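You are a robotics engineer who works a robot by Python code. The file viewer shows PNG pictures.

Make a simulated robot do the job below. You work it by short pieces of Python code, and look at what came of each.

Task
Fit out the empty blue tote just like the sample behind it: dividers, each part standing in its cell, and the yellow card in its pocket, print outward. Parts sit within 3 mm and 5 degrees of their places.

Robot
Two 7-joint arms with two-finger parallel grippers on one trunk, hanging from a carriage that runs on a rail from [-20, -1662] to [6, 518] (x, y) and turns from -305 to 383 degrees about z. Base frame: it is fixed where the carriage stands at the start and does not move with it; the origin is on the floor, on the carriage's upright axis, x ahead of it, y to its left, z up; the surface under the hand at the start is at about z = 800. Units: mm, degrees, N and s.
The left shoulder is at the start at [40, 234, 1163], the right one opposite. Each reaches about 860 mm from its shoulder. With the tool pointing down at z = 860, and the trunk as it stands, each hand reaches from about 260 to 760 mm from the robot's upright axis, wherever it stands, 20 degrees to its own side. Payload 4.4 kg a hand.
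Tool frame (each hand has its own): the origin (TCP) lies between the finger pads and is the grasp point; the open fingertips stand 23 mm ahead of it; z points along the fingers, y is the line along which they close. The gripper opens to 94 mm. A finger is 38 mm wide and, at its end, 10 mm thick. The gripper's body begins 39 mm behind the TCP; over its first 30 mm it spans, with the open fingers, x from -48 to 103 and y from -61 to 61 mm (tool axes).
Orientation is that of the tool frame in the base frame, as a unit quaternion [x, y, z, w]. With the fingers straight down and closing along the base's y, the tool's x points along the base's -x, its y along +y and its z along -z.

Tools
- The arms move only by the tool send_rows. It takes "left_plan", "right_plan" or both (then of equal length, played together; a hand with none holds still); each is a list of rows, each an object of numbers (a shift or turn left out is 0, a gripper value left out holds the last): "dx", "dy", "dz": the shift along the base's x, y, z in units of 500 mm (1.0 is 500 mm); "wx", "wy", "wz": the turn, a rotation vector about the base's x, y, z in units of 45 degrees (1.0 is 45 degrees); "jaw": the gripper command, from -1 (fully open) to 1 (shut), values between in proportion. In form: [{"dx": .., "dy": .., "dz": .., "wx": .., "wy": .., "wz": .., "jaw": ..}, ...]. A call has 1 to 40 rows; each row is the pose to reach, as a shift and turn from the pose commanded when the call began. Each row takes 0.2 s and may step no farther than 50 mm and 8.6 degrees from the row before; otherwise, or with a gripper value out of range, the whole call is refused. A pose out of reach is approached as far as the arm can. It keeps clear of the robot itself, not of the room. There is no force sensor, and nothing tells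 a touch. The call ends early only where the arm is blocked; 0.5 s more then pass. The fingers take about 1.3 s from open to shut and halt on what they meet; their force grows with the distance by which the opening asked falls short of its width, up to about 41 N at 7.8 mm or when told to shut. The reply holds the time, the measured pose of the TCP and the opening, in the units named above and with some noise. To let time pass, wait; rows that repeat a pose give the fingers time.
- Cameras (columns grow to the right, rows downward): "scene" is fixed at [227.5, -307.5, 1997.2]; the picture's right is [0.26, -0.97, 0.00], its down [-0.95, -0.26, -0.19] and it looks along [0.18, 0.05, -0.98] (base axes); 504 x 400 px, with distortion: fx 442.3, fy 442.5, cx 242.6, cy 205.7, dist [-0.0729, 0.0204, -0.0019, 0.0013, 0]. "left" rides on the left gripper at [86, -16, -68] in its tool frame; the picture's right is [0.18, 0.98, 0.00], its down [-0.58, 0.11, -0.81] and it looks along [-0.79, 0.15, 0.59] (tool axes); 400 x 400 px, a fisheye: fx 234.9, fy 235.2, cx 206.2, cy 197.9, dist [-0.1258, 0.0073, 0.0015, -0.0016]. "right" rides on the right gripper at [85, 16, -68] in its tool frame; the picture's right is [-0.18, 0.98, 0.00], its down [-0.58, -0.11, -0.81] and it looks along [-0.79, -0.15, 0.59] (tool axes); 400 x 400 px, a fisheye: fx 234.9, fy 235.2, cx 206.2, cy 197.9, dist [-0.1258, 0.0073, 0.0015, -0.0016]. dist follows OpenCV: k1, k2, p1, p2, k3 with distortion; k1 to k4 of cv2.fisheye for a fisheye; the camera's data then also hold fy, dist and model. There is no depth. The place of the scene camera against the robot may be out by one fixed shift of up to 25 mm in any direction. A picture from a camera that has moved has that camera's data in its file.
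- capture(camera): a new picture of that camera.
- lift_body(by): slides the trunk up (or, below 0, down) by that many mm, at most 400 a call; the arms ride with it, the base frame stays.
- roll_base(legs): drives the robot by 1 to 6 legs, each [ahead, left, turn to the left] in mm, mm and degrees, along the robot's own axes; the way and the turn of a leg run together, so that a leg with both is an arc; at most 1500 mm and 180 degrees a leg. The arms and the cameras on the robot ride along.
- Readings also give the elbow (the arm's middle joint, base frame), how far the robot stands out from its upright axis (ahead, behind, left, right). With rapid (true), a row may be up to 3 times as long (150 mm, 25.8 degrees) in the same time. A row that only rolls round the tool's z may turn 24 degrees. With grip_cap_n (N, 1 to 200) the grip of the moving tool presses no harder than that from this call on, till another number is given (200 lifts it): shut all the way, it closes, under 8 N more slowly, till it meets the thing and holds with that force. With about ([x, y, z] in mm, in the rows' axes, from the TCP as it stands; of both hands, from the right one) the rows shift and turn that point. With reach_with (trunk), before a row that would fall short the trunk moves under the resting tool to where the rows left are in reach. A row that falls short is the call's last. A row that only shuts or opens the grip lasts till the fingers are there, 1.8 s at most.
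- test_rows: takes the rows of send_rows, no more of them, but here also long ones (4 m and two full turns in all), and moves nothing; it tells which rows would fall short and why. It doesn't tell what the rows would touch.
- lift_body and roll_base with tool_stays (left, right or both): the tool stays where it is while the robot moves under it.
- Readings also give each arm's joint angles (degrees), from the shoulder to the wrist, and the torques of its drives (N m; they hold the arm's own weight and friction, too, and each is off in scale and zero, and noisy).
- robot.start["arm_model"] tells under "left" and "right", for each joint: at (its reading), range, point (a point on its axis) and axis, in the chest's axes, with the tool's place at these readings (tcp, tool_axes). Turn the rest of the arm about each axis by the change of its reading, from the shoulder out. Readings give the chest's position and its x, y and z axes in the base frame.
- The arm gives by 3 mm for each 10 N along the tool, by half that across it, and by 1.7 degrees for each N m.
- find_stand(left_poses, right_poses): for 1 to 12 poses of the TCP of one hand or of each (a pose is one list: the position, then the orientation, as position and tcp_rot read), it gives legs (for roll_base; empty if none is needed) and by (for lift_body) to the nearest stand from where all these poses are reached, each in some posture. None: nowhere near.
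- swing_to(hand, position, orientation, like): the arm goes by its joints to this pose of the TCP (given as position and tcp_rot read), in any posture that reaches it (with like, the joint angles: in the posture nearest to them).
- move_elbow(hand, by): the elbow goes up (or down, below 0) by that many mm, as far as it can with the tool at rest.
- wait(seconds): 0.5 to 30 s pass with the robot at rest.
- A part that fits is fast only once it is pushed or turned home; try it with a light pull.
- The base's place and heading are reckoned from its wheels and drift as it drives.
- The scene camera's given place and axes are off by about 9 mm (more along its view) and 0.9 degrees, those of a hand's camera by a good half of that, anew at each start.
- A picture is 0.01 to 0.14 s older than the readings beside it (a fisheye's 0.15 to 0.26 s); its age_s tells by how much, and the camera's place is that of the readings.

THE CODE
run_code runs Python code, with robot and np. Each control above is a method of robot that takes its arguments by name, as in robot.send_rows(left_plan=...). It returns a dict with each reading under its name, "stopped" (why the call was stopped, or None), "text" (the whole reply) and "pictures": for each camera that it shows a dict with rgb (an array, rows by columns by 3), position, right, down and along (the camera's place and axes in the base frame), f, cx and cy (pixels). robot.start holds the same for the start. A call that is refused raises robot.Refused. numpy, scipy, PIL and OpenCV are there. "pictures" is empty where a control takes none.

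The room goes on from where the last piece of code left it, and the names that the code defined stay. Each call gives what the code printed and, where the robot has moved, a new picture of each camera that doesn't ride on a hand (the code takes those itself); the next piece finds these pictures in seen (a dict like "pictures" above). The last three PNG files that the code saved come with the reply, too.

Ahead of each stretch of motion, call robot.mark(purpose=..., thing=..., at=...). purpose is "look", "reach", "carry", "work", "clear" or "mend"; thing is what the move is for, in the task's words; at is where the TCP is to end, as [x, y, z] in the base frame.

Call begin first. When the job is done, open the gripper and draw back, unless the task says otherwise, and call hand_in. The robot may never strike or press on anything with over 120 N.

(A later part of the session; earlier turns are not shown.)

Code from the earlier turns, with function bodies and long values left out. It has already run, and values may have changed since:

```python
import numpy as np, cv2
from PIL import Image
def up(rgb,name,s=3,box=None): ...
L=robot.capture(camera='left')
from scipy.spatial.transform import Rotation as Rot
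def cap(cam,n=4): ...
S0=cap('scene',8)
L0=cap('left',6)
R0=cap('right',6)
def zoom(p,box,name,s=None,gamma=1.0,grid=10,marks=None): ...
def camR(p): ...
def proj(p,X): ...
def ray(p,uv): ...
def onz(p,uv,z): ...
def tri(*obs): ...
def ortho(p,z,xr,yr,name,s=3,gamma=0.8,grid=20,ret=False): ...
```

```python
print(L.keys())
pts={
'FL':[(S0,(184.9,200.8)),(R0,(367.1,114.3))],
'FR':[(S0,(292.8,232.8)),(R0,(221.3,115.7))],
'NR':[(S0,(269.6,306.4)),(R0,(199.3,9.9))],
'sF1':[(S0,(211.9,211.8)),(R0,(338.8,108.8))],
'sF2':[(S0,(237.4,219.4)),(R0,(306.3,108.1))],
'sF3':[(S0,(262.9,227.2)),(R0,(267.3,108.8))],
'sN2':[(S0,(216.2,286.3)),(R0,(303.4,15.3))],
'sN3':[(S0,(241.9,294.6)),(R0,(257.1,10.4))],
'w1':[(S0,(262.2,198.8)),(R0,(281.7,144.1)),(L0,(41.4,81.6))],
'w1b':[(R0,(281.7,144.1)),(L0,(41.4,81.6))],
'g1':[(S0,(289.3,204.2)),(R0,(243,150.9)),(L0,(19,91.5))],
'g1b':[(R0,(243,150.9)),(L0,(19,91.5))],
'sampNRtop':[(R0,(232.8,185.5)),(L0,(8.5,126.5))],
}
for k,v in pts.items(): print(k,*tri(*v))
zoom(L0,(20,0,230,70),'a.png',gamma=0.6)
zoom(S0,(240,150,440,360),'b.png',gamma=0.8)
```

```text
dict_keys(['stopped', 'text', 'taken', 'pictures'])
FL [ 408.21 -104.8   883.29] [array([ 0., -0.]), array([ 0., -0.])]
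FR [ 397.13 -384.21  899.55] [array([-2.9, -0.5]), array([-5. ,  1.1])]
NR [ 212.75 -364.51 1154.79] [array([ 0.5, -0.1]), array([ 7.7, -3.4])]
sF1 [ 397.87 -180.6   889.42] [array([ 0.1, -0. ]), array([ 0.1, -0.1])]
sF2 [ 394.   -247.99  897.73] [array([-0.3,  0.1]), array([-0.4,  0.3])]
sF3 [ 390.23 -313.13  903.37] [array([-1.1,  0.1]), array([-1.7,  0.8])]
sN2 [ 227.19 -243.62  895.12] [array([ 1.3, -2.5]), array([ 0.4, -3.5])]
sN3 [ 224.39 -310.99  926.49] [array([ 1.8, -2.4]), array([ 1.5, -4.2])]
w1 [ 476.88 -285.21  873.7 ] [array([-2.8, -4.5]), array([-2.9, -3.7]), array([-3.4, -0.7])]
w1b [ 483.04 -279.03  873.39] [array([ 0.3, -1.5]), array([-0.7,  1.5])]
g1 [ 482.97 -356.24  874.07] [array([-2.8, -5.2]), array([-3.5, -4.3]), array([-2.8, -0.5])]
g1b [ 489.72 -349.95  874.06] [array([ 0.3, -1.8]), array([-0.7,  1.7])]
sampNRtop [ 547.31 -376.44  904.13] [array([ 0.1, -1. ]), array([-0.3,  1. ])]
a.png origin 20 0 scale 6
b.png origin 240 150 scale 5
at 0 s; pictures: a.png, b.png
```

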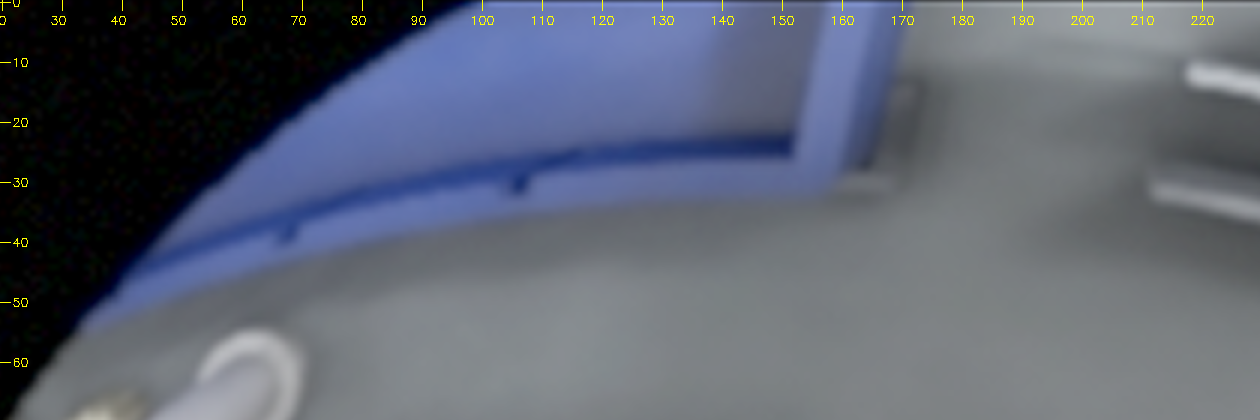

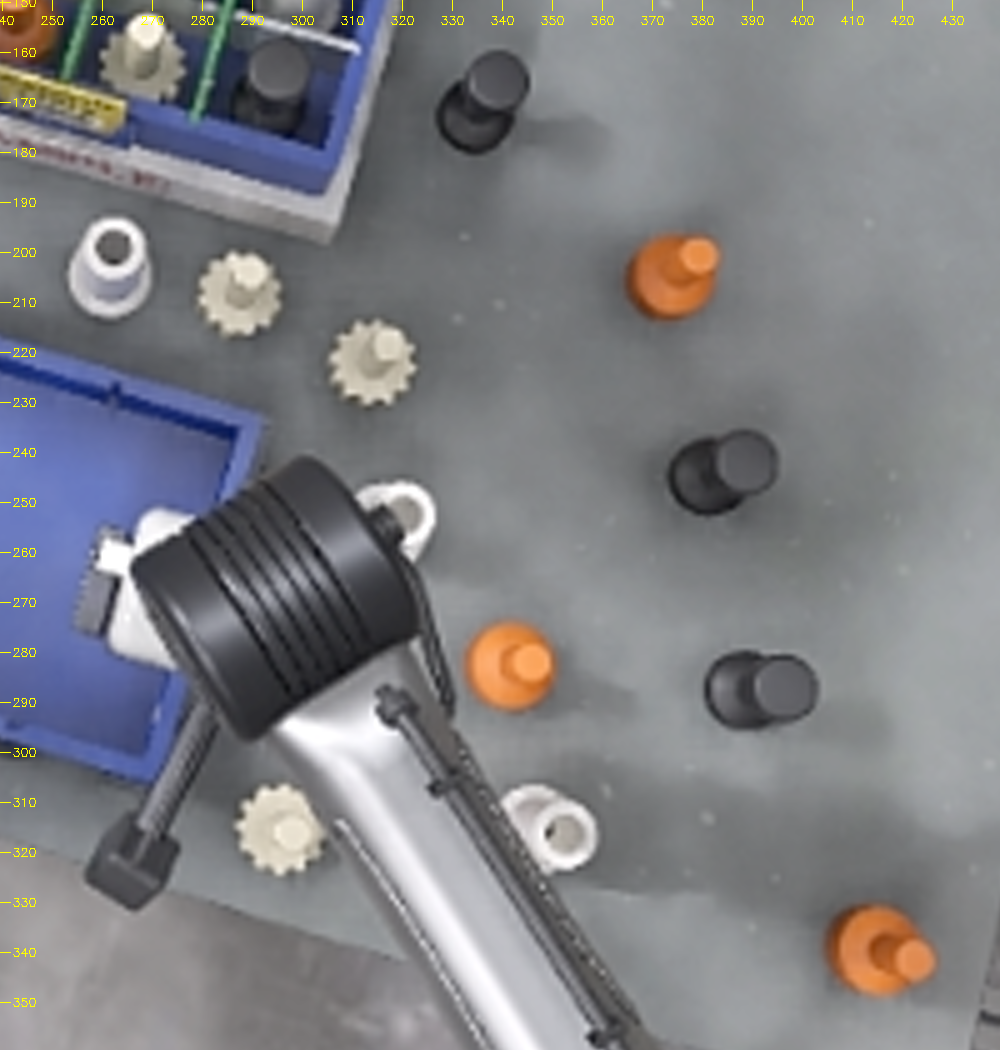

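```python
from scipy.optimize import least_squares
import copy
st=robot.start
for h,p in (('left',L0),('right',R0)):
    Rt=Rot.from_quat(st[h+'_tcp_rot']).as_matrix()
    print(h,Rt.T@(p['position']-st[h+'_position']), (Rt.T@camR(p).T).T.round(4).tolist())
P={}; PRI={}
def par(name,val,sig):
    P[name]=np.atleast_1d(np.array(val,float)); PRI[name]=(P[name].copy(),np.ones(P[name].size)*np.array(sig,float))
par('c_scene',np.zeros(6),[15,15,18,.7,.7,.7])
par('c_left',np.zeros(6),[3.5,3.5,3.5,.4,.4,.4]); par('c_right',np.zeros(6),[3.5,3.5,3.5,.4,.4,.4])
V={}
def addview(name,p,cam,sig=(.5,.08)):
    p=dict(p);p['cam']=cam;p['R0']=camR(p);V[name]=p
    if cam!='scene': par('v_'+name,np.zeros(6),[sig[0]]*3+[sig[1]]*3)
def cv(name,Q=None):
    Q=P if Q is None else Q
    p=V[name];c=Q['c_'+p['cam']];R=p['R0']
    pos=p['position']+R.T@c[:3]; R=Rot.from_rotvec(np.radians(c[3:])).as_matrix()@R
    if 'v_'+name in Q:
        v=Q['v_'+name];pos=pos+v[:3];R=R@Rot.from_rotvec(np.radians(v[3:])).as_matrix().T
    q=dict(p);q['position']=pos;q['right'],q['down'],q['along']=R
    return q
addview('S0',S0,'scene');addview('L0',L0,'left');addview('R0',R0,'right')
def Rz(a):
    a=np.radians(a);return np.array([[np.cos(a),-np.sin(a),0],[np.sin(a),np.cos(a),0],[0,0,1]])
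# tote: x,y,zrim,yaw ; dims: outer half x,y ; inner half x,y ; pitch x,y ; groove depth ; inner depth
par('tote',[315,-240,850,-1],[50,50,50,5]); par('dim',[100,150,90,140,61,71,5,50],[20,20,20,20,20,20,3,20])
def TP(Q,x,y,z=0,key='tote'):
    t=Q[key]; return t[:3]+Rz(t[3])@np.array([x,y,z],float)
def corner(sx,sy,inner=False,key='tote',z=0):
    return lambda Q:TP(Q,sx*Q['dim'][2 if inner else 0],sy*Q['dim'][3 if inner else 1],-z*Q['dim'][7],key)
def slotx(sx,j,key='tote'): # slots in far(+1)/near(-1) wall, j=+1 left
    return lambda Q:TP(Q,sx*(Q['dim'][2]+Q['dim'][6]/2),j*Q['dim'][5],0,key)
def sloty(sy,i,key='tote'):
    return lambda Q:TP(Q,i*Q['dim'][4]/2,sy*(Q['dim'][3]+Q['dim'][6]/2),0,key)
OB=[]  # (view, fn, uv, sigma)
def ob(v,fn,uv,s=0.6): OB.append((v,fn,np.array(uv,float),s))
for fn,uv in [(corner(1,1),(184.9,200.8)),(corner(1,-1),(292.8,232.8)),(corner(-1,1),(161.1,272.9)),(corner(-1,-1),(269.6,306.4)),
  (slotx(1,1),(211.9,211.8)),(slotx(1,0),(237.4,219.4)),(slotx(1,-1),(262.9,227.2)),(sloty(1,1),(179.8,225.9)),(sloty(1,-1),(172.3,248.1)),
  (slotx(-1,1),(190.3,278.4)),(slotx(-1,0),(216.2,286.3)),(slotx(-1,-1),(241.9,294.6)),(corner(1,1,1),(187.2,205.7)),(corner(1,-1,1),(287.3,235.3)),(corner(-1,1,1),(165.6,269.5))]: ob('S0',fn,uv)
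for fn,uv in [(corner(-1,-1),(199.3,9.9)),(corner(1,-1),(221.3,115.7)),(corner(1,1),(367.1,114.3)),(sloty(-1,-1),(213.4,46.8)),(sloty(-1,1),(220.1,80.2)),
  (slotx(-1,-1),(257.1,10.4)),(slotx(-1,0),(303.4,15.3)),(slotx(-1,1),(340.4,24.8)),(slotx(1,-1),(267.3,108.8)),(slotx(1,0),(306.3,108.1)),(slotx(1,1),(338.8,108.8)),
  (sloty(1,-1),(370.1,61.6)),(sloty(1,1),(368.1,86.9)),(corner(1,-1,1),(227,110.5)),(corner(1,1,1),(364,110)),(corner(-1,-1,1),(208,15)),(corner(1,1,1,z=1),(354,97))]: ob('R0',fn,uv)
for fn,uv in [(corner(1,1),(158.5,32.5)),(corner(1,1,1),(152,25.8)),(slotx(1,1),(106,30)),(slotx(1,0),(67.5,38.3))]: ob('L0',fn,uv)
tops={
'w1':{'S0':(262.2,198.8),'R0':(281.7,144.1),'L0':(41.4,81.6)},
'g1':{'S0':(289.3,204.2),'R0':(243,150.9),'L0':(19,91.5)},
'g2':{'S0':(317,218.8),'R0':(196.5,149.8)},
'g3':{'S0':(298,316),'R0':(145,21.3)},
'w2':{'S0':(320,252.3),'R0':(167,114.8)},
'w3':{'S0':(352.6,316.2),'R0':(76,72.8)},
'o1':{'S0':(346.3,282.2),'R0':(110.2,100.8)},
'o2':{'S0':(379.4,200.7)},
'o3':{'S0':(422.2,341.2),'R0':(18,109.5)},
'b1':{'S0':(339.2,165.4),'R0':(202.2,200.5)},
'b2':{'S0':(388.8,241.6)},
'b3':{'S0':(396.6,286.8),'R0':(64.3,131.5)}}
par('ztop',[874]*4,[30]*4); KI={'w':0,'g':1,'o':2,'b':3}
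def top(k): return lambda Q:np.array([Q[k][0],Q[k][1],Q['ztop'][KI[k[0]]]])
for k,d in tops.items():
    par(k,onz(S0,d['S0'],874)[:2],100)
    for v,uv in d.items(): ob(v,top(k),uv,0.4)
# sample part tops
samp={'sw':((215.9,140.3),None,None)}
par('so',[600,-200,930],100);ob('S0',lambda Q:Q['so'],(242.5,147.8),.4);ob('L0',lambda Q:Q['so'],(70.7,146.2),.4)
par('sg',[600,-270,930],100);ob('S0',lambda Q:Q['sg'],(268.6,155.6),.4);ob('L0',lambda Q:Q['sg'],(40.2,146.2),.4);ob('R0',lambda Q:Q['sg'],(290.2,201.3),.4)
par('sw2',[660,-340,930],100);ob('S0',lambda Q:Q['sw2'],(301.8,141.3),.4);ob('L0',lambda Q:Q['sw2'],(25.8,167.8),.4);ob('R0',lambda Q:Q['sw2'],(255.8,221.2),.4)
par('sg2',[720,-270,930],100);ob('S0',lambda Q:Q['sg2'],(281.7,112.8),.4);ob('L0',lambda Q:Q['sg2'],(57,190),.4);ob('R0',lambda Q:Q['sg2'],(283.8,230.2),.4)
for k,d in {'d1r':{'S0':(160,196.8),'L0':(211.5,31.2),'R0':(386,114)},'d1l':{'S0':(62.5,168),'L0':(368,95.5)},'d2r':{'S0':(155.7,209.2),'L0':(217.3,11.8),'R0':(388,101.3)},'d2l':{'S0':(58,180),'L0':(374.3,82.5)},
   'e1r':{'S0':(134,216.2),'L0':(260,3.5)},'e1l':{'S0':(70,196.8),'L0':(363.3,56.2)}}.items():
    par(k,onz(S0,d['S0'],850),100)
    for v,uv in d.items(): ob(v,(lambda k:lambda Q:Q[k])(k),uv,0.6)
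EX=[] # extra residual functions (Q,C)->array
def solve(free=None,verbose=True,loss='soft_l1'):
    keys=[k for k in P if free is None or k in free]
    def unpack(x):
        Q=dict(P);i=0
        for k in keys:
            n=P[k].size;Q[k]=x[i:i+n];i+=n
        return Q
    def res(x):
        Q=unpack(x);C={n:cv(n,Q) for n in V}
        r=[]
        byv={}
        for v,fn,uv,s in OB: byv.setdefault(v,[]).append((fn(Q),uv,s))
        for v,l in byv.items():
            r.append(((proj(C[v],np.array([a[0] for a in l]))-np.array([a[1] for a in l]))/np.array([a[2] for a in l])[:,None]).ravel())
        for e in (EX.values() if isinstance(EX,dict) else EX): r.append(e(Q,C))
        for k in keys: r.append((Q[k]-PRI[k][0])/PRI[k][1])
        return np.concatenate(r)
    x0=np.concatenate([P[k] for k in keys])
    s=least_squares(res,x0,loss=loss,f_scale=2.0,x_scale='jac',max_nfev=30)
    Q=unpack(s.x);cov=np.linalg.inv(s.jac.T@s.jac);sd=unpack(np.sqrt(np.diag(cov)))
    for k in keys:P[k]=Q[k].copy()
    global SD; SD={k:sd[k] for k in keys}
    if verbose:
        print('rms',np.sqrt(np.mean(s.fun**2)),len(s.fun))
        for k in keys:
            if verbose is True or k in verbose: print(k,P[k],'+-',sd[k])
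solve()
```

```text
left [ 84.46 -15.7  -69.97] [[0.1829, 0.9831, -0.0004], [-0.5837, 0.1083, -0.8047], [-0.7911, 0.1475, 0.5937]]
right [ 82.97  17.37 -68.7 ] [[-0.1832, 0.9831, 0.0011], [-0.5806, -0.1073, -0.8071], [-0.7933, -0.1485, 0.5904]]
rms 0.399292698234369 270
c_scene [ 11.57 -11.34   1.05  -0.37   1.09   0.91] +- [8.72 9.71 9.93 0.49 0.44 0.28]
c_left [-0.85  1.73 -0.26  0.21  0.09  0.17] +- [3.08 2.87 2.77 0.33 0.32 0.3 ]
c_right [ 0.35 -2.62 -0.77 -0.11  0.17 -0.2 ] +- [3.12 2.88 2.65 0.25 0.26 0.23]
v_L0 [ 0.02 -0.01  0.03 -0.01 -0.01  0.  ] +- [0.5  0.5  0.5  0.08 0.08 0.08]
v_R0 [-0.04  0.01 -0.03  0.    0.   -0.01] +- [0.5  0.5  0.5  0.08 0.08 0.08]
tote [ 325.34 -229.86  856.12   -0.66] +- [2.92 2.77 4.68 0.29]
dim [ 98.35 147.39  87.83 137.2   60.04  70.04   5.32  47.51] +- [1.26 1.74 1.11 1.61 1.27 0.9  0.89 2.6 ]
ztop [873.5  874.77 873.48 869.39] +- [4.62 4.73 4.96 4.96]
w1 [ 483.28 -280.14] +- [3.81 3.01]
g1 [ 489.14 -351.06] +- [3.93 3.33]
g2 [ 471.98 -430.06] +- [3.92 3.87]
g3 [ 221.93 -445.97] +- [3.16 3.87]
w2 [ 390.4  -459.21] +- [3.39 4.04]
w3 [ 258.31 -576.66] +- [3.37 5.22]
o1 [ 335.72 -540.25] +- [3.37 4.8 ]
o2 [ 562.84 -574.4 ] +- [4.93 5.41]
o3 [ 246.51 -758.22] +- [3.95 7.37]
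b1 [ 627.82 -451.57] +- [5.38 4.3 ]
b2 [ 466.   -622.74] +- [4.22 5.83]
b3 [ 360.03 -667.2 ] +- [3.72 6.27]
so [ 585.04 -198.18  925.91] +- [4.58 3.1  4.21]
sg [ 584.03 -267.61  927.2 ] +- [4.55 3.1  4.19]
sw2 [ 643.17 -338.16  927.45] +- [5.22 3.49 4.39]
sg2 [ 704.33 -268.93  926.94] +- [5.82 3.39 4.41]
d1r [417.34 -15.53 853.33] +- [3.54 3.73 5.35]
d1l [419.78 270.11 851.56] +- [4.27 8.09 8.74]
d2r [383.01 -14.58 851.3 ] +- [3.34 3.71 5.3 ]
d2l [384.24 269.07 853.47] +- [4.02 7.99 8.64]
e1r [349.69  36.8  843.66] +- [ 3.34  5.06 13.4 ]
e1l [349.41 219.34 854.77] +- [3.73 7.48 9.13]
at 0 s; pictures: none, as the robot has not moved
```

```python
print(robot.capture(camera='left')['pictures']['left']['position'], L0['position'])
def Rdown(yaw,tilt=0):
    # yaw 0: tool x=-X, y=+Y ; yaw -90: tool x=+Y
    return Rot.from_euler('z',yaw,degrees=True)*Rot.from_quat([0,1,0,0])*Rot.from_euler('y',tilt,degrees=True)
CMD={h:[np.array(st[h+'_position'],float),Rot.from_quat([0,1,0,0])] for h in ('left','right')}
def row(h,pos,R,jaw=None):
    d=(np.array(pos)-CMD[h][0])/500; w=np.degrees((R*CMD[h][1].inv()).as_rotvec())/45
    r=dict(zip(('dx','dy','dz','wx','wy','wz'),map(float,np.r_[d,w])))
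    if jaw is not None:r['jaw']=float(jaw)
    return r
t=robot.test_rows(left_plan=[row('left',[383,95,960],Rdown(-90)),row('left',[383,95,865],Rdown(-90)),row('left',[383,95,950],Rdown(-90)),row('left',[355,-265,950],Rdown(-90)),row('left',[355,-265,870],Rdown(-90))],
  right_plan=[row('right',[340,-500,1050],Rdown(90))]*5)
print(t)
t=robot.test_rows(left_plan=[row('left',[383,95,960],Rdown(-90)),row('left',[280,128,865],Rdown(-90)),row('left',[280,128,950],Rdown(-90)),row('left',[325,-160,950],Rdown(0)),row('left',[325,-300,870],Rdown(0)),row('left',[220,-230,880],Rdown(-90))],
  right_plan=[row('right',[340,-550,1050],Rdown(90))]*6)
print(t)
```

```text
[ 363.4  -30.4 1155.3] [ 363.4  -30.4 1155.3]
{'stopped': None, 'text': 'every row is in reach', 'every row is in reach': '', 'pictures': {}}
{'stopped': None, 'text': 'left hand would fall short: row 3, 5, 6 (row 3: joint 4 at its end (1 is at the shoulder); short by 44.0 mm and 0.0 degrees; another posture of the arm reaches the last pose; with reach_with the robot looks for a place from which the rows are in reach)', 'left hand would fall short': 'row 3, 5, 6 (row 3: joint 4 at its end (1 is at the shoulder); short by 44.0 mm and 0.0 degrees; another posture of the arm reaches the last pose; with reach_with the robot looks for a place from which the rows are in reach)', 'pictures': {}}
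at 0 s; pictures: scene
```

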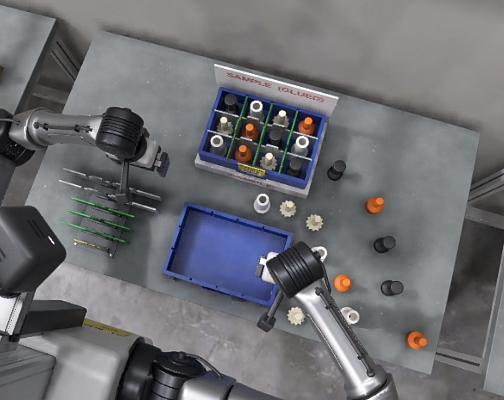

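```python
AM=st['arm_model']
def fk(h,q,chest=np.array([-0.9,-0.2,1163.6]),allpts=False):
    m=AM[h];R=np.eye(3);t=np.zeros(3);pts=[]
    for i in range(7):
        a=np.array(m['axis'][i]);a/=np.linalg.norm(a);p=np.array(m['point'][i])
        pts.append(R@p+t+chest)
        Ri=Rot.from_rotvec(a*np.radians(q[i]-m['at'][i])).as_matrix()
        t=t+R@(p-Ri@p);R=R@Ri
    pos=R@np.array(m['tcp'])+t+chest;Rt=R@np.array(m['tool_axes']).T
    return (pos,Rt,np.array(pts)) if allpts else (pos,Rt)
def ik(h,pos,R,q0,dz=0,dy=0,w=0.02):
    rg=np.array(AM[h]['range']);ch=np.array([-0.9,-0.2+dy,1163.6+dz]);Rm=R.as_matrix();mid=rg.mean(1);hw=(rg[:,1]-rg[:,0])/2
    def f(q):
        p,Rt=fk(h,q,ch);return np.r_[p-pos,np.degrees(Rot.from_matrix(Rt@Rm.T).as_rotvec())*3,w*(q-q0),1.0*((q-mid)/hw)**6]
    s=least_squares(f,np.clip(q0,rg[:,0]+.1,rg[:,1]-.1),bounds=(rg[:,0],rg[:,1]),max_nfev=60)
    return s.x,np.linalg.norm(s.fun[:6]),np.min(np.minimum(s.x-rg[:,0],rg[:,1]-s.x))
LP=[([418,93,865],-90),([383,93,950],-90),([355,-265,950],-90),([295,-265,950],-90),([295,-265,865],-90),([280,128,865],-90),([280,128,950],-90),([325,-160,950],0),([325,-300,950],0),([325,-300,865],0),([325,-300,865],-180),([245,125,860],-90),([245,125,930],-90),([222,-230,930],-90),([222,-230,870],-90),([222,-230,870],90)]
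for dz in (0,100,200,300):
    q=np.array(AM['left']['at']);print('dz',dz)
    for p,y in LP:
        q1,e,m=ik('left',np.array(p,float),Rdown(y),q,dz);print(p,y,q1.round(0),round(e,1),round(m))
        if y!=-180 and y!=90:q=q1
```

```text
dz 0
[418, 93, 865] -90 [ 70.  33. -89. 116.  70. -88.  -7.] 0.0 27
[383, 93, 950] -90 [ 80.  34. -88. 126.  81. -92.   2.] 0.0 18
[355, -265, 950] -90 [ 81. -23. -91.  75.  82. -91.   8.] 0.0 0
[295, -265, 950] -90 [ 79. -23. -90.  85.  79. -93.  18.] 3.5 0
[295, -265, 865] -90 [ 65. -23. -93.  80.  66. -93.  13.] 0.1 0
[280, 128, 865] -90 [ 68.  40. -98. 141.  62. -89.  12.] 0.0 3
[280, 128, 950] -90 [ 80.  39. -92. 144.  81. -91.  15.] 8.4 0
[325, -160, 950] 0 [ 80.  -7. -90. 102.  80. -93. 109.] 0.0 16
[325, -300, 950] 0 [ 80. -23. -90.  79.  79. -86. 102.] 25.1 0
[325, -300, 865] 0 [ 64. -23. -90.  75.  64. -88.  97.] 23.5 0
[325, -300, 865] -180 [ -2. -23. -47. 105.  -8. -89. 172.] 205.1 0
[245, 125, 860] -90 [  82.   34. -117.  144.   61.  -78.   25.] 5.4 0
[245, 125, 930] -90 [  88.   34. -106.  144.   81.  -82.   21.] 26.5 0
[222, -230, 930] -90 [ 81. -22. -97.  99.  81. -88.  32.] 0.0 1
[222, -230, 870] -90 [  71.  -21. -100.   96.   72.  -89.   29.] 0.0 2
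[222, -230, 870] 90 [  26.  -21.  -73.   98.   22. -115.  172.] 32.2 0
dz 100
[418, 93, 865] -90 [ 64.  31. -98. 107.  62. -77.  -9.] 0.0 37
[383, 93, 950] -90 [ 71.  34. -96. 121.  68. -85.  -1.] 0.0 23
[355, -265, 950] -90 [ 68. -23. -93.  70.  69. -88.   4.] 0.0 0
[295, -265, 950] -90 [ 65. -23. -95.  79.  66. -91.  13.] 0.0 0
[295, -265, 865] -90 [ 54. -23. -98.  70.  57. -86.   7.] 0.0 0
[280, 128, 865] -90 [  58.   39. -104.  130.   48.  -82.    7.] 0.0 14
[280, 128, 950] -90 [  67.   40. -100.  140.   60.  -88.   12.] 0.0 4
[325, -160, 950] 0 [ 60.  -6. -88.  97.  61. -98. 101.] 0.0 17
[325, -300, 950] 0 [ 62. -23. -90.  74.  62. -88.  96.] 23.4 0
[325, -300, 865] 0 [ 50. -23. -90.  66.  50. -84.  89.] 24.9 0
[325, -300, 865] -180 [ -4. -23. -40.  91.   1. -76. 172.] 186.8 0
[245, 125, 860] -90 [  71.   32. -124.  134.   46.  -73.   24.] 0.0 10
[245, 125, 930] -90 [  76.   35. -118.  142.   55.  -79.   24.] 0.0 2
[222, -230, 930] -90 [  63.  -20. -101.   93.   65.  -90.   26.] 0.0 3
[222, -230, 870] -90 [  54.  -19. -103.   87.   56.  -89.   21.] 0.0 4
[222, -230, 870] 90 [  11.  -22.  -68.   87.    3. -112.  161.] 0.0 1
dz 200
[418, 93, 865] -90 [  59.   26. -104.   94.   57.  -66.  -12.] 0.0 43
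[383, 93, 950] -90 [  64.   31. -102.  111.   59.  -75.   -3.] 0.0 33
[355, -265, 950] -90 [ 52. -23. -90.  60.  52. -85.  -5.] 3.5 0
[295, -265, 950] -90 [ 48. -23. -93.  68.  49. -89.   3.] 0.0 0
[295, -265, 865] -90 [ 37. -23. -90.  57.  38. -80.  -6.] 6.9 0
[280, 128, 865] -90 [ 37.  38. -92. 116.  37. -79.  -6.] 0.0 28
[280, 128, 950] -90 [ 44.  40. -90. 128.  44. -89.  -1.] 0.0 16
[325, -160, 950] 0 [  36.   -7.  -76.   88.   34. -102.   82.] 0.0 13
[325, -300, 950] 0 [ 48. -23. -90.  65.  48. -83.  88.] 25.8 0
[325, -300, 865] 0 [ 40. -23. -90.  55.  40. -73.  82.] 35.8 0
[325, -300, 865] -180 [  0. -23. -34.  71.  13. -60. 172.] 171.9 0
[245, 125, 860] -90 [  61.   30. -127.  119.   38.  -65.   20.] 0.0 20
[245, 125, 930] -90 [  64.   34. -121.  129.   43.  -73.   19.] 0.0 15
[222, -230, 930] -90 [  49.  -19. -104.   83.   52.  -86.   17.] 0.0 4
[222, -230, 870] -90 [  41.  -18. -103.   73.   44.  -83.   11.] 0.0 5
[222, -230, 870] 90 [  7. -21. -65.  73.  -2. -96. 157.] 0.0 2
dz 300
[418, 93, 865] -90 [  51.   19. -108.   75.   56.  -55.  -18.] 0.0 39
[383, 93, 950] -90 [  56.   27. -106.   97.   53.  -66.   -7.] 0.0 41
[355, -265, 950] -90 [ 42. -23. -90.  49.  43. -72. -12.] 19.4 0
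[295, -265, 950] -90 [ 36. -23. -90.  55.  36. -78.  -7.] 9.5 0
[295, -265, 865] -90 [ 30. -23. -90.  43.  32. -63. -12.] 31.2 0
[280, 128, 865] -90 [ 30.  33. -92.  97.  32. -68. -12.] 0.0 47
[280, 128, 950] -90 [ 34.  37. -90. 113.  35. -78.  -8.] 0.0 31
[325, -160, 950] 0 [ 26.  -9. -72.  73.  22. -90.  71.] 0.0 14
[325, -300, 950] 0 [ 38. -23. -90.  53.  39. -71.  81.] 38.6 0
[325, -300, 865] 0 [ 32. -23. -90.  43.  34. -57.  77.] 61.2 0
[325, -300, 865] -180 [  45.  -23. -138.   38.  164.   -2.  172.] 139.4 0
[245, 125, 860] -90 [  52.   25. -128.  100.   34.  -55.   17.] 0.0 19
[245, 125, 930] -90 [  54.   31. -122.  113.   36.  -65.   15.] 0.0 25
[222, -230, 930] -90 [  38.  -19. -105.   66.   43.  -77.    8.] 0.0 4
[222, -230, 870] -90 [  29.  -22. -102.   51.   36.  -70.   -1.] 0.0 1
[222, -230, 870] 90 [ 12. -23. -70.  51.   4. -76. 161.] 0.0 0
at 0 s; pictures: none, as the robot has not moved
```

```python
LP=[([418,163,865],-90),([383,163,950],-90),([355,-195,950],-90),([295,-195,865],-90),([280,128,865],-90),([280,128,940],-90),([325,-160,940],0),([325,-300,940],0),([325,-300,865],0),([245,125,860],-90),([245,125,920],-90),([222,-230,930],-90),([222,-230,870],-90)]
RP=[([483,-280,875],0),([222,-446,875],0),([222,-446,970],0),([246,-758,875],0),([628,-452,875],0),([563,-574,875],0),([258,-577,970],0),([265,-125,970],0),([385,-125,875],0),([265,-335,970],0),([265,-335,875],90),([265,-125,875],90),([385,-125,875],90)]
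for dy,dz in ((-100,150),(-100,220),(-150,200),(-150,250),(-200,220)):
    out=[]
    for h,PP in (('left',LP),('right',RP)):
        q=np.array(AM[h]['at']);o=[]
        for p,y in PP:
            q,e,m=ik(h,np.array(p,float),Rdown(y),q,dz,dy);o.append(round(m) if e<1 else -round(e))
        out.append(o)
    print(dy,dz,out)
```

```text
-100 150 [[39, 23, 27, 26, 18, 8, 17, 11, 11, 14, 6, 18, 18], [23, 13, 0, 55, 44, 47, 18, 14, 33, 2, 14, 26, 39]]
-100 220 [[44, 31, 27, 25, 29, 17, 20, 11, 9, 23, 16, 19, 19], [31, 24, 9, 60, 27, 42, 25, 17, 35, 11, 26, 36, 42]]
-150 200 [[47, 30, 30, 33, 26, 15, 19, 19, 18, 23, 13, 26, 27], [27, 19, 4, 53, 40, 47, 17, 15, 33, 9, 23, 35, 35]]
-150 250 [[45, 36, 34, 32, 35, 22, 23, 18, 16, 26, 21, 28, 27], [34, 27, 11, 62, 14, 42, 24, 16, 33, 16, 31, 35, 33]]
-200 220 [[49, 35, 31, 37, 31, 19, 21, 20, 25, 28, 18, 26, 33], [29, 21, 6, 48, 35, 44, 15, 13, 27, 13, 28, 28, 27]]
at 0 s; pictures: none, as the robot has not moved
```

```python
robot.mark(purpose='reach',thing='grey divider',at=[418,163,865])
r=robot.lift_body(by=220,tool_stays='both'); print(r['text'])
r=robot.roll_base(legs=[[0,-130,0]],tool_stays='left'); print(r['text'])
last=r
L1=cap('left',4);R1=cap('right',4);S1=cap('scene',6)
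for h,p in (('left',L1),('right',R1)):
    Rt=Rot.from_quat(r[h+'_tcp_rot']).as_matrix()
    print(h,Rt.T@(p['position']-r[h+'_position']), (Rt.T@camR(p).T).T.round(4).tolist())
up(L1['rgb'],'l.png',2.5);up(R1['rgb'],'r.png',2.5)
```

```text
clock: 3.9
left_position: [448.5, -14.5, 1084.9]
left_tcp_rot: [0.0, 1.0, 0.0, 0.001]
left_finger_gap: 93.9
left_joint angles: [62.4, 15.0, -78.8, 100.5, 64.3, -97.8, 81.1]
left_joint torques: [20.91, -1.36, 9.17, 2.91, -0.07, -0.01, 0.11]
left_elbow: [369.8, 303.1, 1222.3]
right_position: [295.2, -382.4, 1108.4]
right_tcp_rot: [-0.001, 1.0, 0.0, 0.0]
right_finger_gap: 93.9
right_joint angles: [5.2, 86.0, -27.0, 137.3, 71.0, -78.5, 50.3]
right_joint torques: [7.5, 14.62, 6.7, 2.52, 0.01, -0.09, 0.12]
right_elbow: [74.5, -607.7, 1345.0]
trunk travel left (down, up): [-520.0, 250.0]
robot x, y, heading: [-0.1, -0.9, 0.2]
stands out: [496.0, 94.0, 364.0, 680.0]
chest position: [-0.2, -0.6, 1383.9]
chest axes: [[1.0, 0.0, -0.0001], [0.0, 1.0, 0.0], [0.0001, 0.0, 1.0]]
clock: 7.4
left_position: [449.2, -11.9, 1085.5]
left_tcp_rot: [0.0, 1.0, 0.0, 0.001]
left_finger_gap: 93.9
left_joint angles: [60.2, 34.0, -75.5, 111.4, 66.2, -95.9, 73.0]
left_joint torques: [18.53, 0.83, 8.76, 3.25, -0.19, 0.09, -0.02]
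left_elbow: [326.3, 291.1, 1227.4]
right_position: [295.5, -510.6, 1108.8]
right_tcp_rot: [-0.001, 1.0, -0.001, 0.0]
right_finger_gap: 93.9
right_joint angles: [5.2, 86.1, -26.9, 137.4, 71.0, -78.5, 50.3]
right_joint torques: [7.15, 13.66, 6.43, 2.36, -0.07, 0.02, 0.04]
right_elbow: [69.8, -736.5, 1345.2]
trunk travel left (down, up): [-520.0, 250.0]
robot x, y, heading: [0.8, -127.9, -0.1]
stands out: [498.0, 94.0, 490.0, 680.0]
chest position: [-0.8, -128.0, 1382.7]
chest axes: [[1.0, 0.0001, -0.0002], [-0.0001, 1.0, 0.0], [0.0002, 0.0, 1.0]]
left [ 84.76 -16.9  -68.77] [[0.1867, 0.9824, 0.0], [-0.5827, 0.1108, -0.8051], [-0.7909, 0.1503, 0.5931]]
right [ 84.17  15.93 -68.63] [[-0.1839, 0.9829, -0.0012], [-0.5824, -0.11, -0.8054], [-0.7918, -0.1474, 0.5927]]
at 7 s; pictures: scene, l.png, r.png
```

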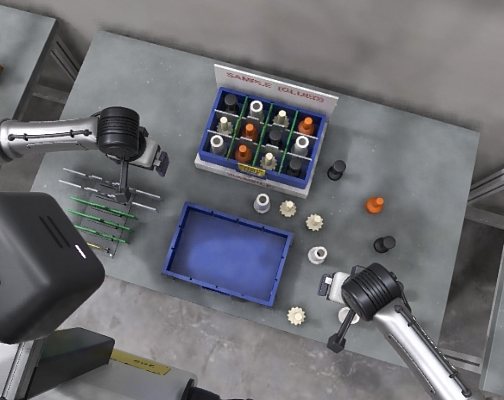

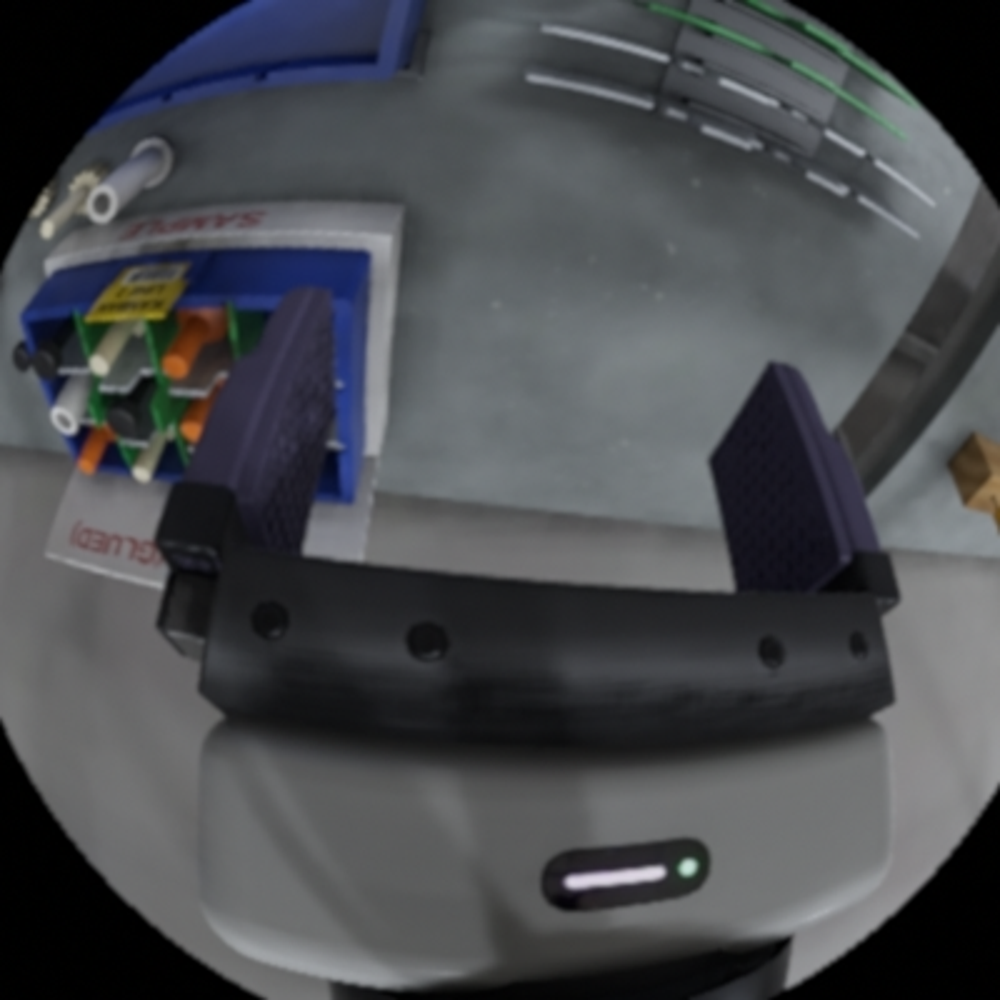

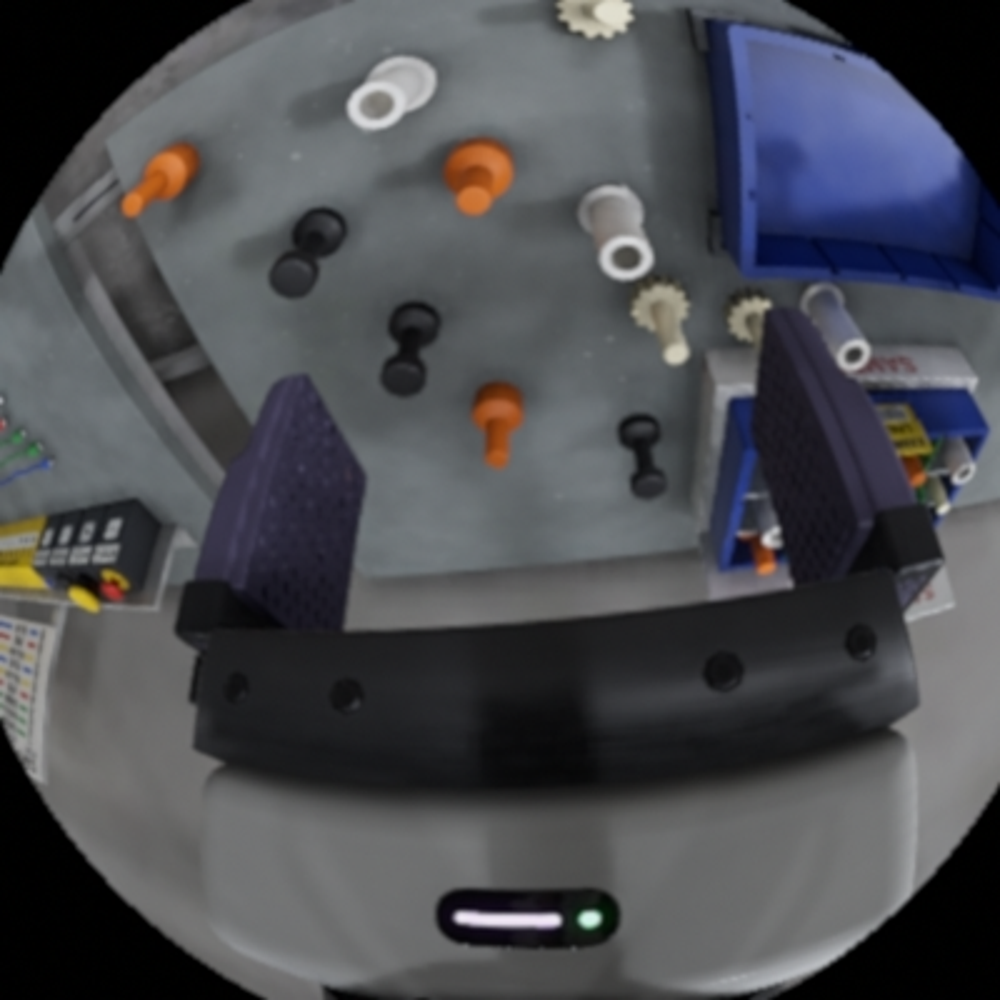

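```python
from scipy.spatial.transform import Slerp
from scipy.interpolate import PchipInterpolator
CMD={'left':[np.array([449.,-12.2,1085.5]),Rot.from_quat([0,1,0,0])],'right':[np.array([295.5,-510.4,1108.7]),Rot.from_quat([0,1,0,0])]}
JAW={'left':-1.,'right':-1.}
def gap2jaw(g): return float(np.clip(1-2*g/94.,-1,1))
LOG=[]
def path(h,wps,v=40,w=7.5,n=None,nmin=2):
    # wps: list of (pos,R,jaw or None); smooth, eased path through the waypoints
    p0,R0_=CMD[h];j=JAW[h];K=[np.r_[p0,0,0,0,j]]
    for p,R,jw in wps:
        j=j if jw is None else jw
        K.append(np.r_[p,np.degrees((R*R0_.inv()).as_rotvec()),j])
    K=np.array(K);d=np.maximum(np.linalg.norm(np.diff(K[:,:3],axis=0),axis=1)/v,np.linalg.norm(np.diff(K[:,3:6],axis=0),axis=1)/w)+1e-3
    s=np.r_[0,np.cumsum(d)];F=PchipInterpolator(s,K) if len(K)>2 else (lambda u:K[0]+np.outer(u/s[-1],K[1]-K[0]))
    N=max(nmin,int(np.ceil(s[-1]+1.0))) if n is None else n
    while True:
        vel=np.ones(N)
        if N>=3: vel[0]=.6;vel[-1]=.45
        if N>=7: vel[0]=.45;vel[1]=.85;vel[-2]=.75;vel[-1]=.35
        Y=F(np.cumsum(vel)/vel.sum()*s[-1]);D=np.diff(np.vstack([K[0],Y]),axis=0)
        if np.linalg.norm(D[:,:3],axis=1).max()<49 and np.linalg.norm(D[:,3:6],axis=1).max()<8.4: break
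        N+=1
    return [(y[:3],Rot.from_rotvec(np.radians(y[3:6]))*R0_,float(np.clip(y[6],-1,1))) for y in Y]
def send(left=None,right=None,quiet=False,test=True,**kw):
    global last
    pl={h:list(x) for h,x in (('left',left),('right',right)) if x}
    N=max(len(x) for x in pl.values())
    for h in pl: pl[h]+= [pl[h][-1]]*(N-len(pl[h]))
    a={h+'_plan':[row(h,*e) for e in pl[h]] for h in pl}
    if test:
        t=robot.test_rows(**a)
        if 'every row is in reach' not in t['text']: print('TEST:',t['text']); raise RuntimeError('not in reach')
    r=robot.send_rows(**a,**kw); last=r
    for h in pl:
        CMD[h]=[np.array(pl[h][-1][0]),pl[h][-1][1]];JAW[h]=pl[h][-1][2]
        e=np.array(r[h+'_position'])-CMD[h][0];er=np.degrees((Rot.from_quat(r[h+'_tcp_rot'])*CMD[h][1].inv()).as_rotvec())
        LOG.append((h,CMD[h][0].copy(),e,er))
        if not quiet: print(h,'cmd',CMD[h][0],'err',e,er,'gap',r[h+'_finger_gap'],'q',r[h+'_joint angles'],'tq',r[h+'_joint torques'],'t',r['clock'])
    if r['stopped']: print('STOPPED',r['stopped'],r['text'])
    return r
MOUNT={'left':[],'right':[]}
def shot(name,h,n=4):
    p=cap(h,n);p['tcp']=np.array(last[h+'_position']);p['tcpR']=Rot.from_quat(last[h+'_tcp_rot']);p['cmd']=(CMD[h][0].copy(),CMD[h][1]);p['gap']=last[h+'_finger_gap']
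    Rt=p['tcpR'].as_matrix();MOUNT[h].append((Rt.T@(p['position']-p['tcp']),camR(p)@Rt))
    addview(name,p,h);return V[name]
shot('L1','left');shot('R1','right');addview('S1',S1,'scene')
robot.mark(purpose='reach',thing='grey divider',at=[418,163,865])
send(left=path('left',[([405,200,985],Rdown(-90),None)]))
p=shot('L2','left');print(MOUNT['left'][-1][0])
zoom(p,(0,0,400,270),'a.png',gamma=0.8,grid=20)
zoom(p,(130,0,330,170),'b.png',gamma=0.8)
```

```text
left cmd [405. 200. 985.] err [ 0.  -0.9  0.8] [-0.08 -0.08  0.16] gap 93.9 q [56.6, 62.9, -89.1, 112.1, 63.8, -69.4, -36.1] tq [13.73, 7.41, 8.1, 1.89, -0.09, -0.07, -0.07] t 10.8
[ 86.25 -14.86 -68.04]
a.png origin 0 0 scale 3
b.png origin 130 0 scale 7
at 11 s; pictures: scene, a.png, b.png
```

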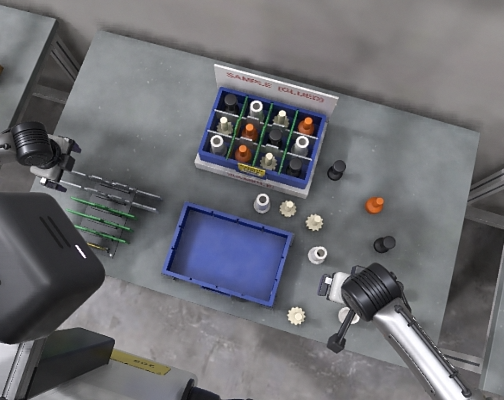

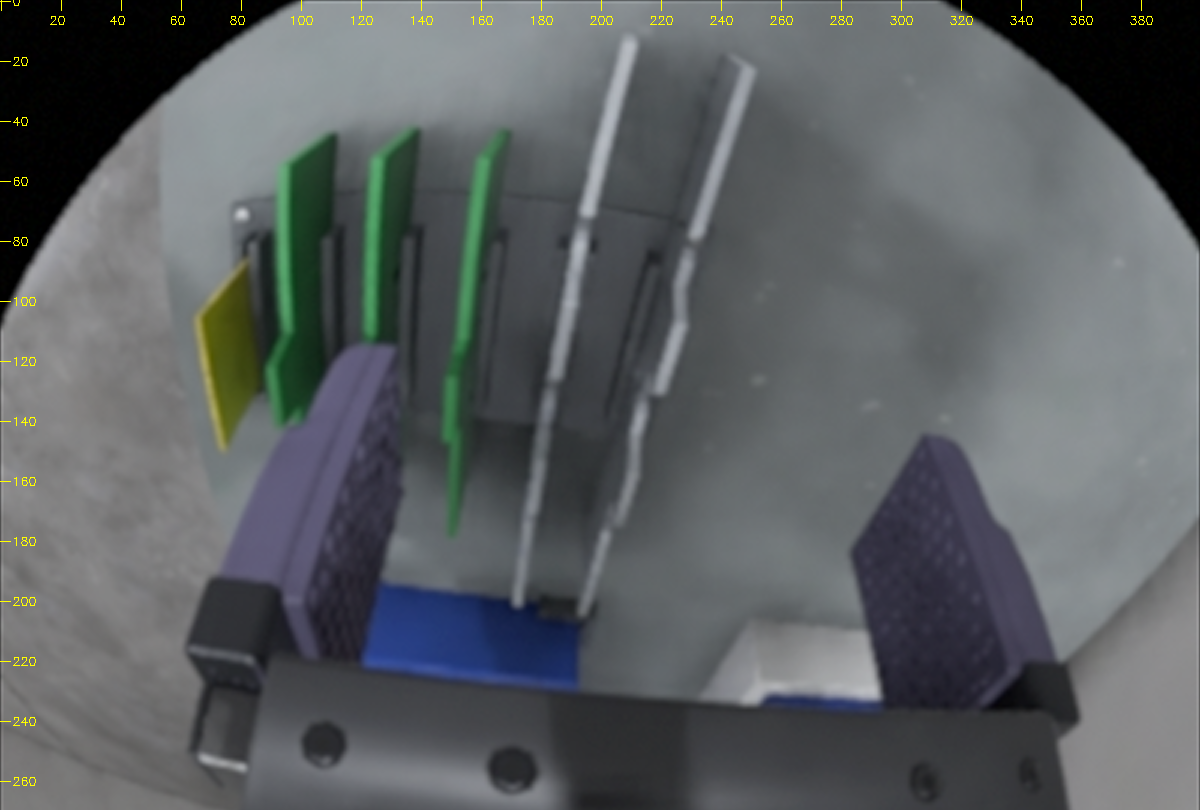

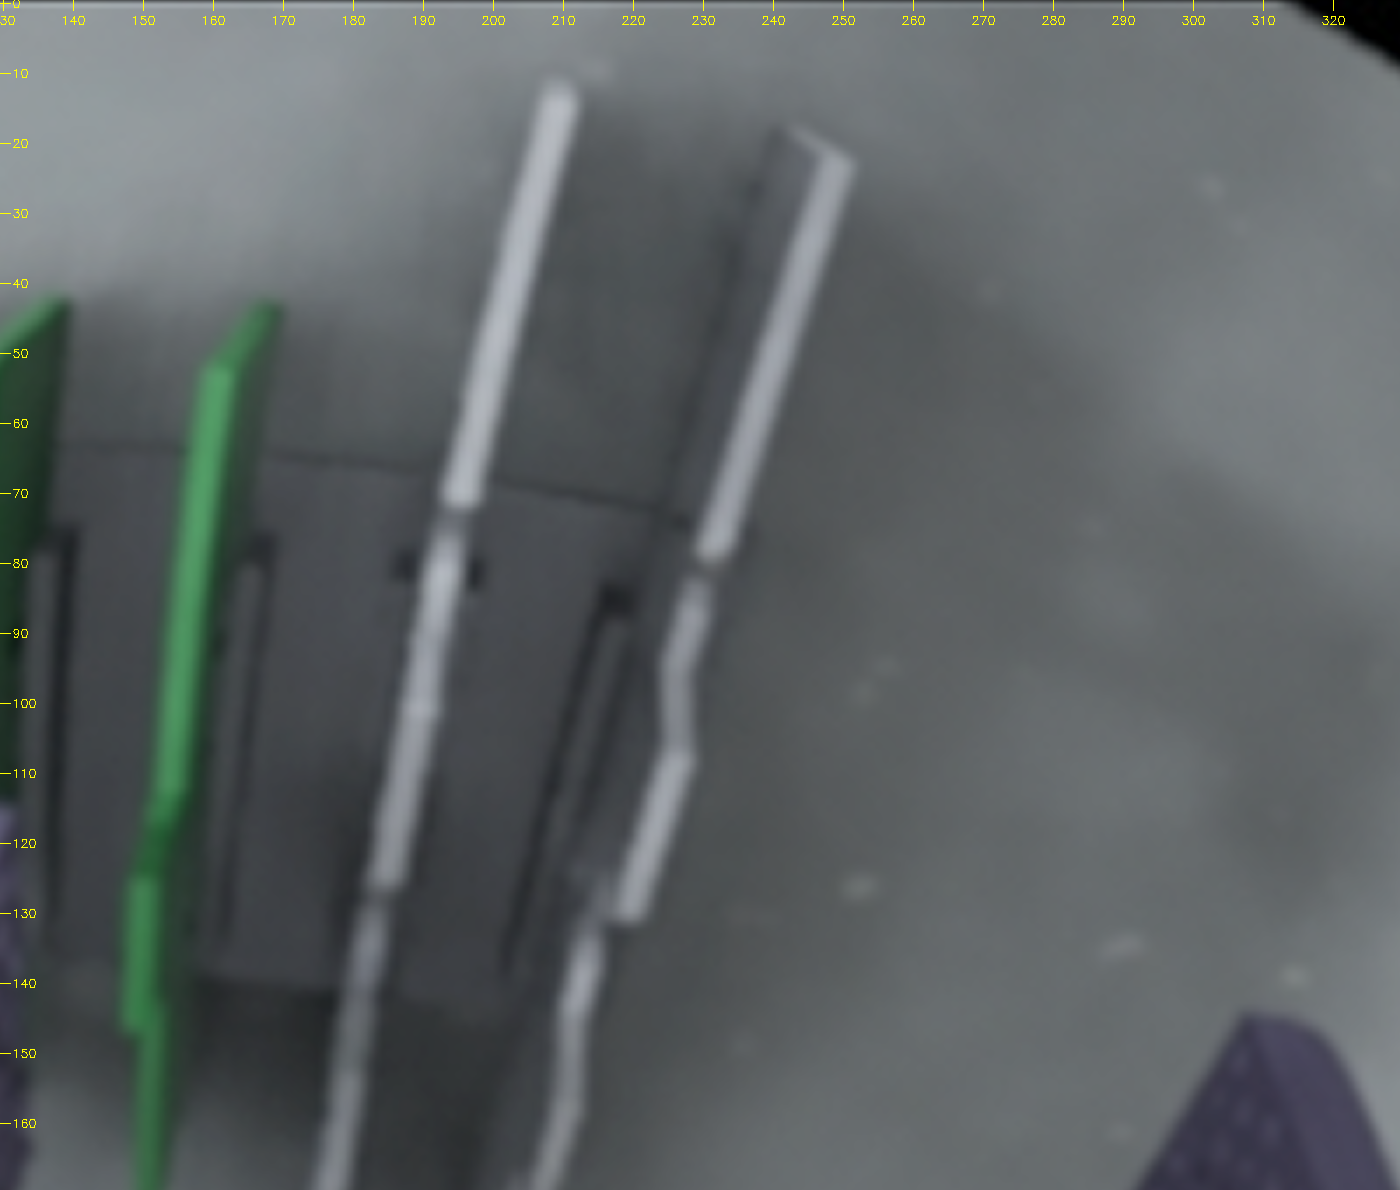

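```python
from scipy.ndimage import map_coordinates, gaussian_filter1d
par('v_L1',np.zeros(6),[.6]*3+[.12]*3);par('v_R1',np.zeros(6),[.6]*3+[.12]*3);par('v_L2',np.zeros(6),[.6]*3+[.12]*3)
par('v_L0',np.zeros(6),[1.2,1.2,.6,.12,.12,.25]);par('v_R0',np.zeros(6),[1.2,1.2,.6,.12,.12,.25])
for k,uv in {'d1l':(249.3,22.4),'d2l':(209.3,14),'d1r':(194,205.3),'d2r':(172,202.3),'e1l':(160.9,52),'e1r':(150.3,178.7)}.items(): ob('L2',(lambda k:lambda Q:Q[k])(k),uv,.7)
for k,uv in {'w3':(376,104),'o1':(472,197),'w2':(626,257),'g2':(676,352),'w1':(852,353),'b3':(293,276),'b2':(403,377),'o2':(497,458),'b1':(648,485),'o3':(133,205),'g3':(611,12)}.items(): ob('R1',top(k),(np.array(uv)+.5)/2.5-.5,.7)
solve()
zoom(V['R1'],(215,0,400,160),'a.png',gamma=0.7,marks=[proj(cv('R1'),top(k)(P)) for k in tops])
zoom(V['L2'],(50,30,190,190),'b.png',gamma=0.7)
zoom(V['S1'],(150,185,310,320),'c.png',gamma=0.7)
```

```text
rms 0.41036558703685583 322
c_scene [ 13.18 -12.62  -0.15  -0.38   0.93   0.53] +- [7.75 9.37 5.39 0.46 0.37 0.23]
c_left [-5.35  2.64  1.22  0.41  0.17  0.05] +- [1.81 2.61 2.26 0.31 0.26 0.26]
c_right [-1.29 -1.43  0.31 -0.01  0.39 -0.41] +- [3.06 2.66 2.53 0.22 0.24 0.23]
v_L0 [ 0.47  0.07  0.01  0.01 -0.03 -0.19] +- [1.2  1.17 0.59 0.12 0.12 0.19]
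v_R0 [-0.12 -0.73 -0.36 -0.03  0.06 -0.12] +- [0.88 0.96 0.59 0.11 0.11 0.15]
tote [ 328.   -233.22  855.68   -1.07] +- [1.95 2.18 3.17 0.25]
dim [ 98.52 147.58  87.98 137.38  60.15  70.14   5.34  47.49] +- [0.74 0.91 0.64 0.83 1.12 0.56 0.89 2.55]
ztop [872.8  874.05 872.44 868.63] +- [3.25 3.3  3.64 3.69]
w1 [ 485.98 -284.73] +- [2.2  2.31]
g1 [ 491.48 -355.75] +- [2.42 2.56]
g2 [ 473.62 -434.83] +- [2.62 2.88]
g3 [ 222.87 -449.02] +- [2.68 3.1 ]
w2 [ 391.8  -463.51] +- [2.57 3.04]
w3 [ 258.51 -580.23] +- [2.99 3.75]
o1 [ 336.23 -544.59] +- [2.84 3.47]
o2 [ 563.85 -580.16] +- [3.41 3.7 ]
o3 [ 245.64 -762.43] +- [3.63 4.99]
b1 [ 629.85 -457.62] +- [3.31 3.07]
b2 [ 466.27 -627.82] +- [3.26 3.99]
b3 [ 359.68 -671.66] +- [3.24 4.31]
so [ 588.23 -203.3   925.87] +- [2.31 2.15 3.41]
sg [ 586.8  -272.81  927.06] +- [2.37 2.27 3.25]
sw2 [ 645.64 -343.89  927.33] +- [2.8  2.58 3.43]
sg2 [ 707.32 -274.96  927.04] +- [2.91 2.39 3.51]
d1r [421.74 -19.13 852.29] +- [1.56 1.63 3.4 ]
d1l [425.39 264.26 854.4 ] +- [1.56 1.74 4.31]
d2r [387.14 -18.22 851.28] +- [1.63 1.66 3.36]
d2l [390.66 264.62 854.65] +- [1.66 1.77 4.3 ]
e1r [353.63  31.85 850.25] +- [1.77 1.65 3.41]
e1l [355.67 217.18 852.96] +- [1.82 1.59 3.84]
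v_L1 [ 0.  0.  0. -0.  0. -0.] +- [0.6  0.6  0.6  0.12 0.12 0.12]
v_R1 [ 0.01  0.14  0.32  0.04 -0.06 -0.02] +- [0.57 0.58 0.58 0.11 0.11 0.11]
v_L2 [-0.13  0.02  0.03 -0.    0.02  0.03] +- [0.6  0.6  0.59 0.12 0.12 0.11]
a.png origin 215 0 scale 7
b.png origin 50 30 scale 7
c.png origin 150 185 scale 8
at 11 s; pictures: a.png, b.png, c.png
```

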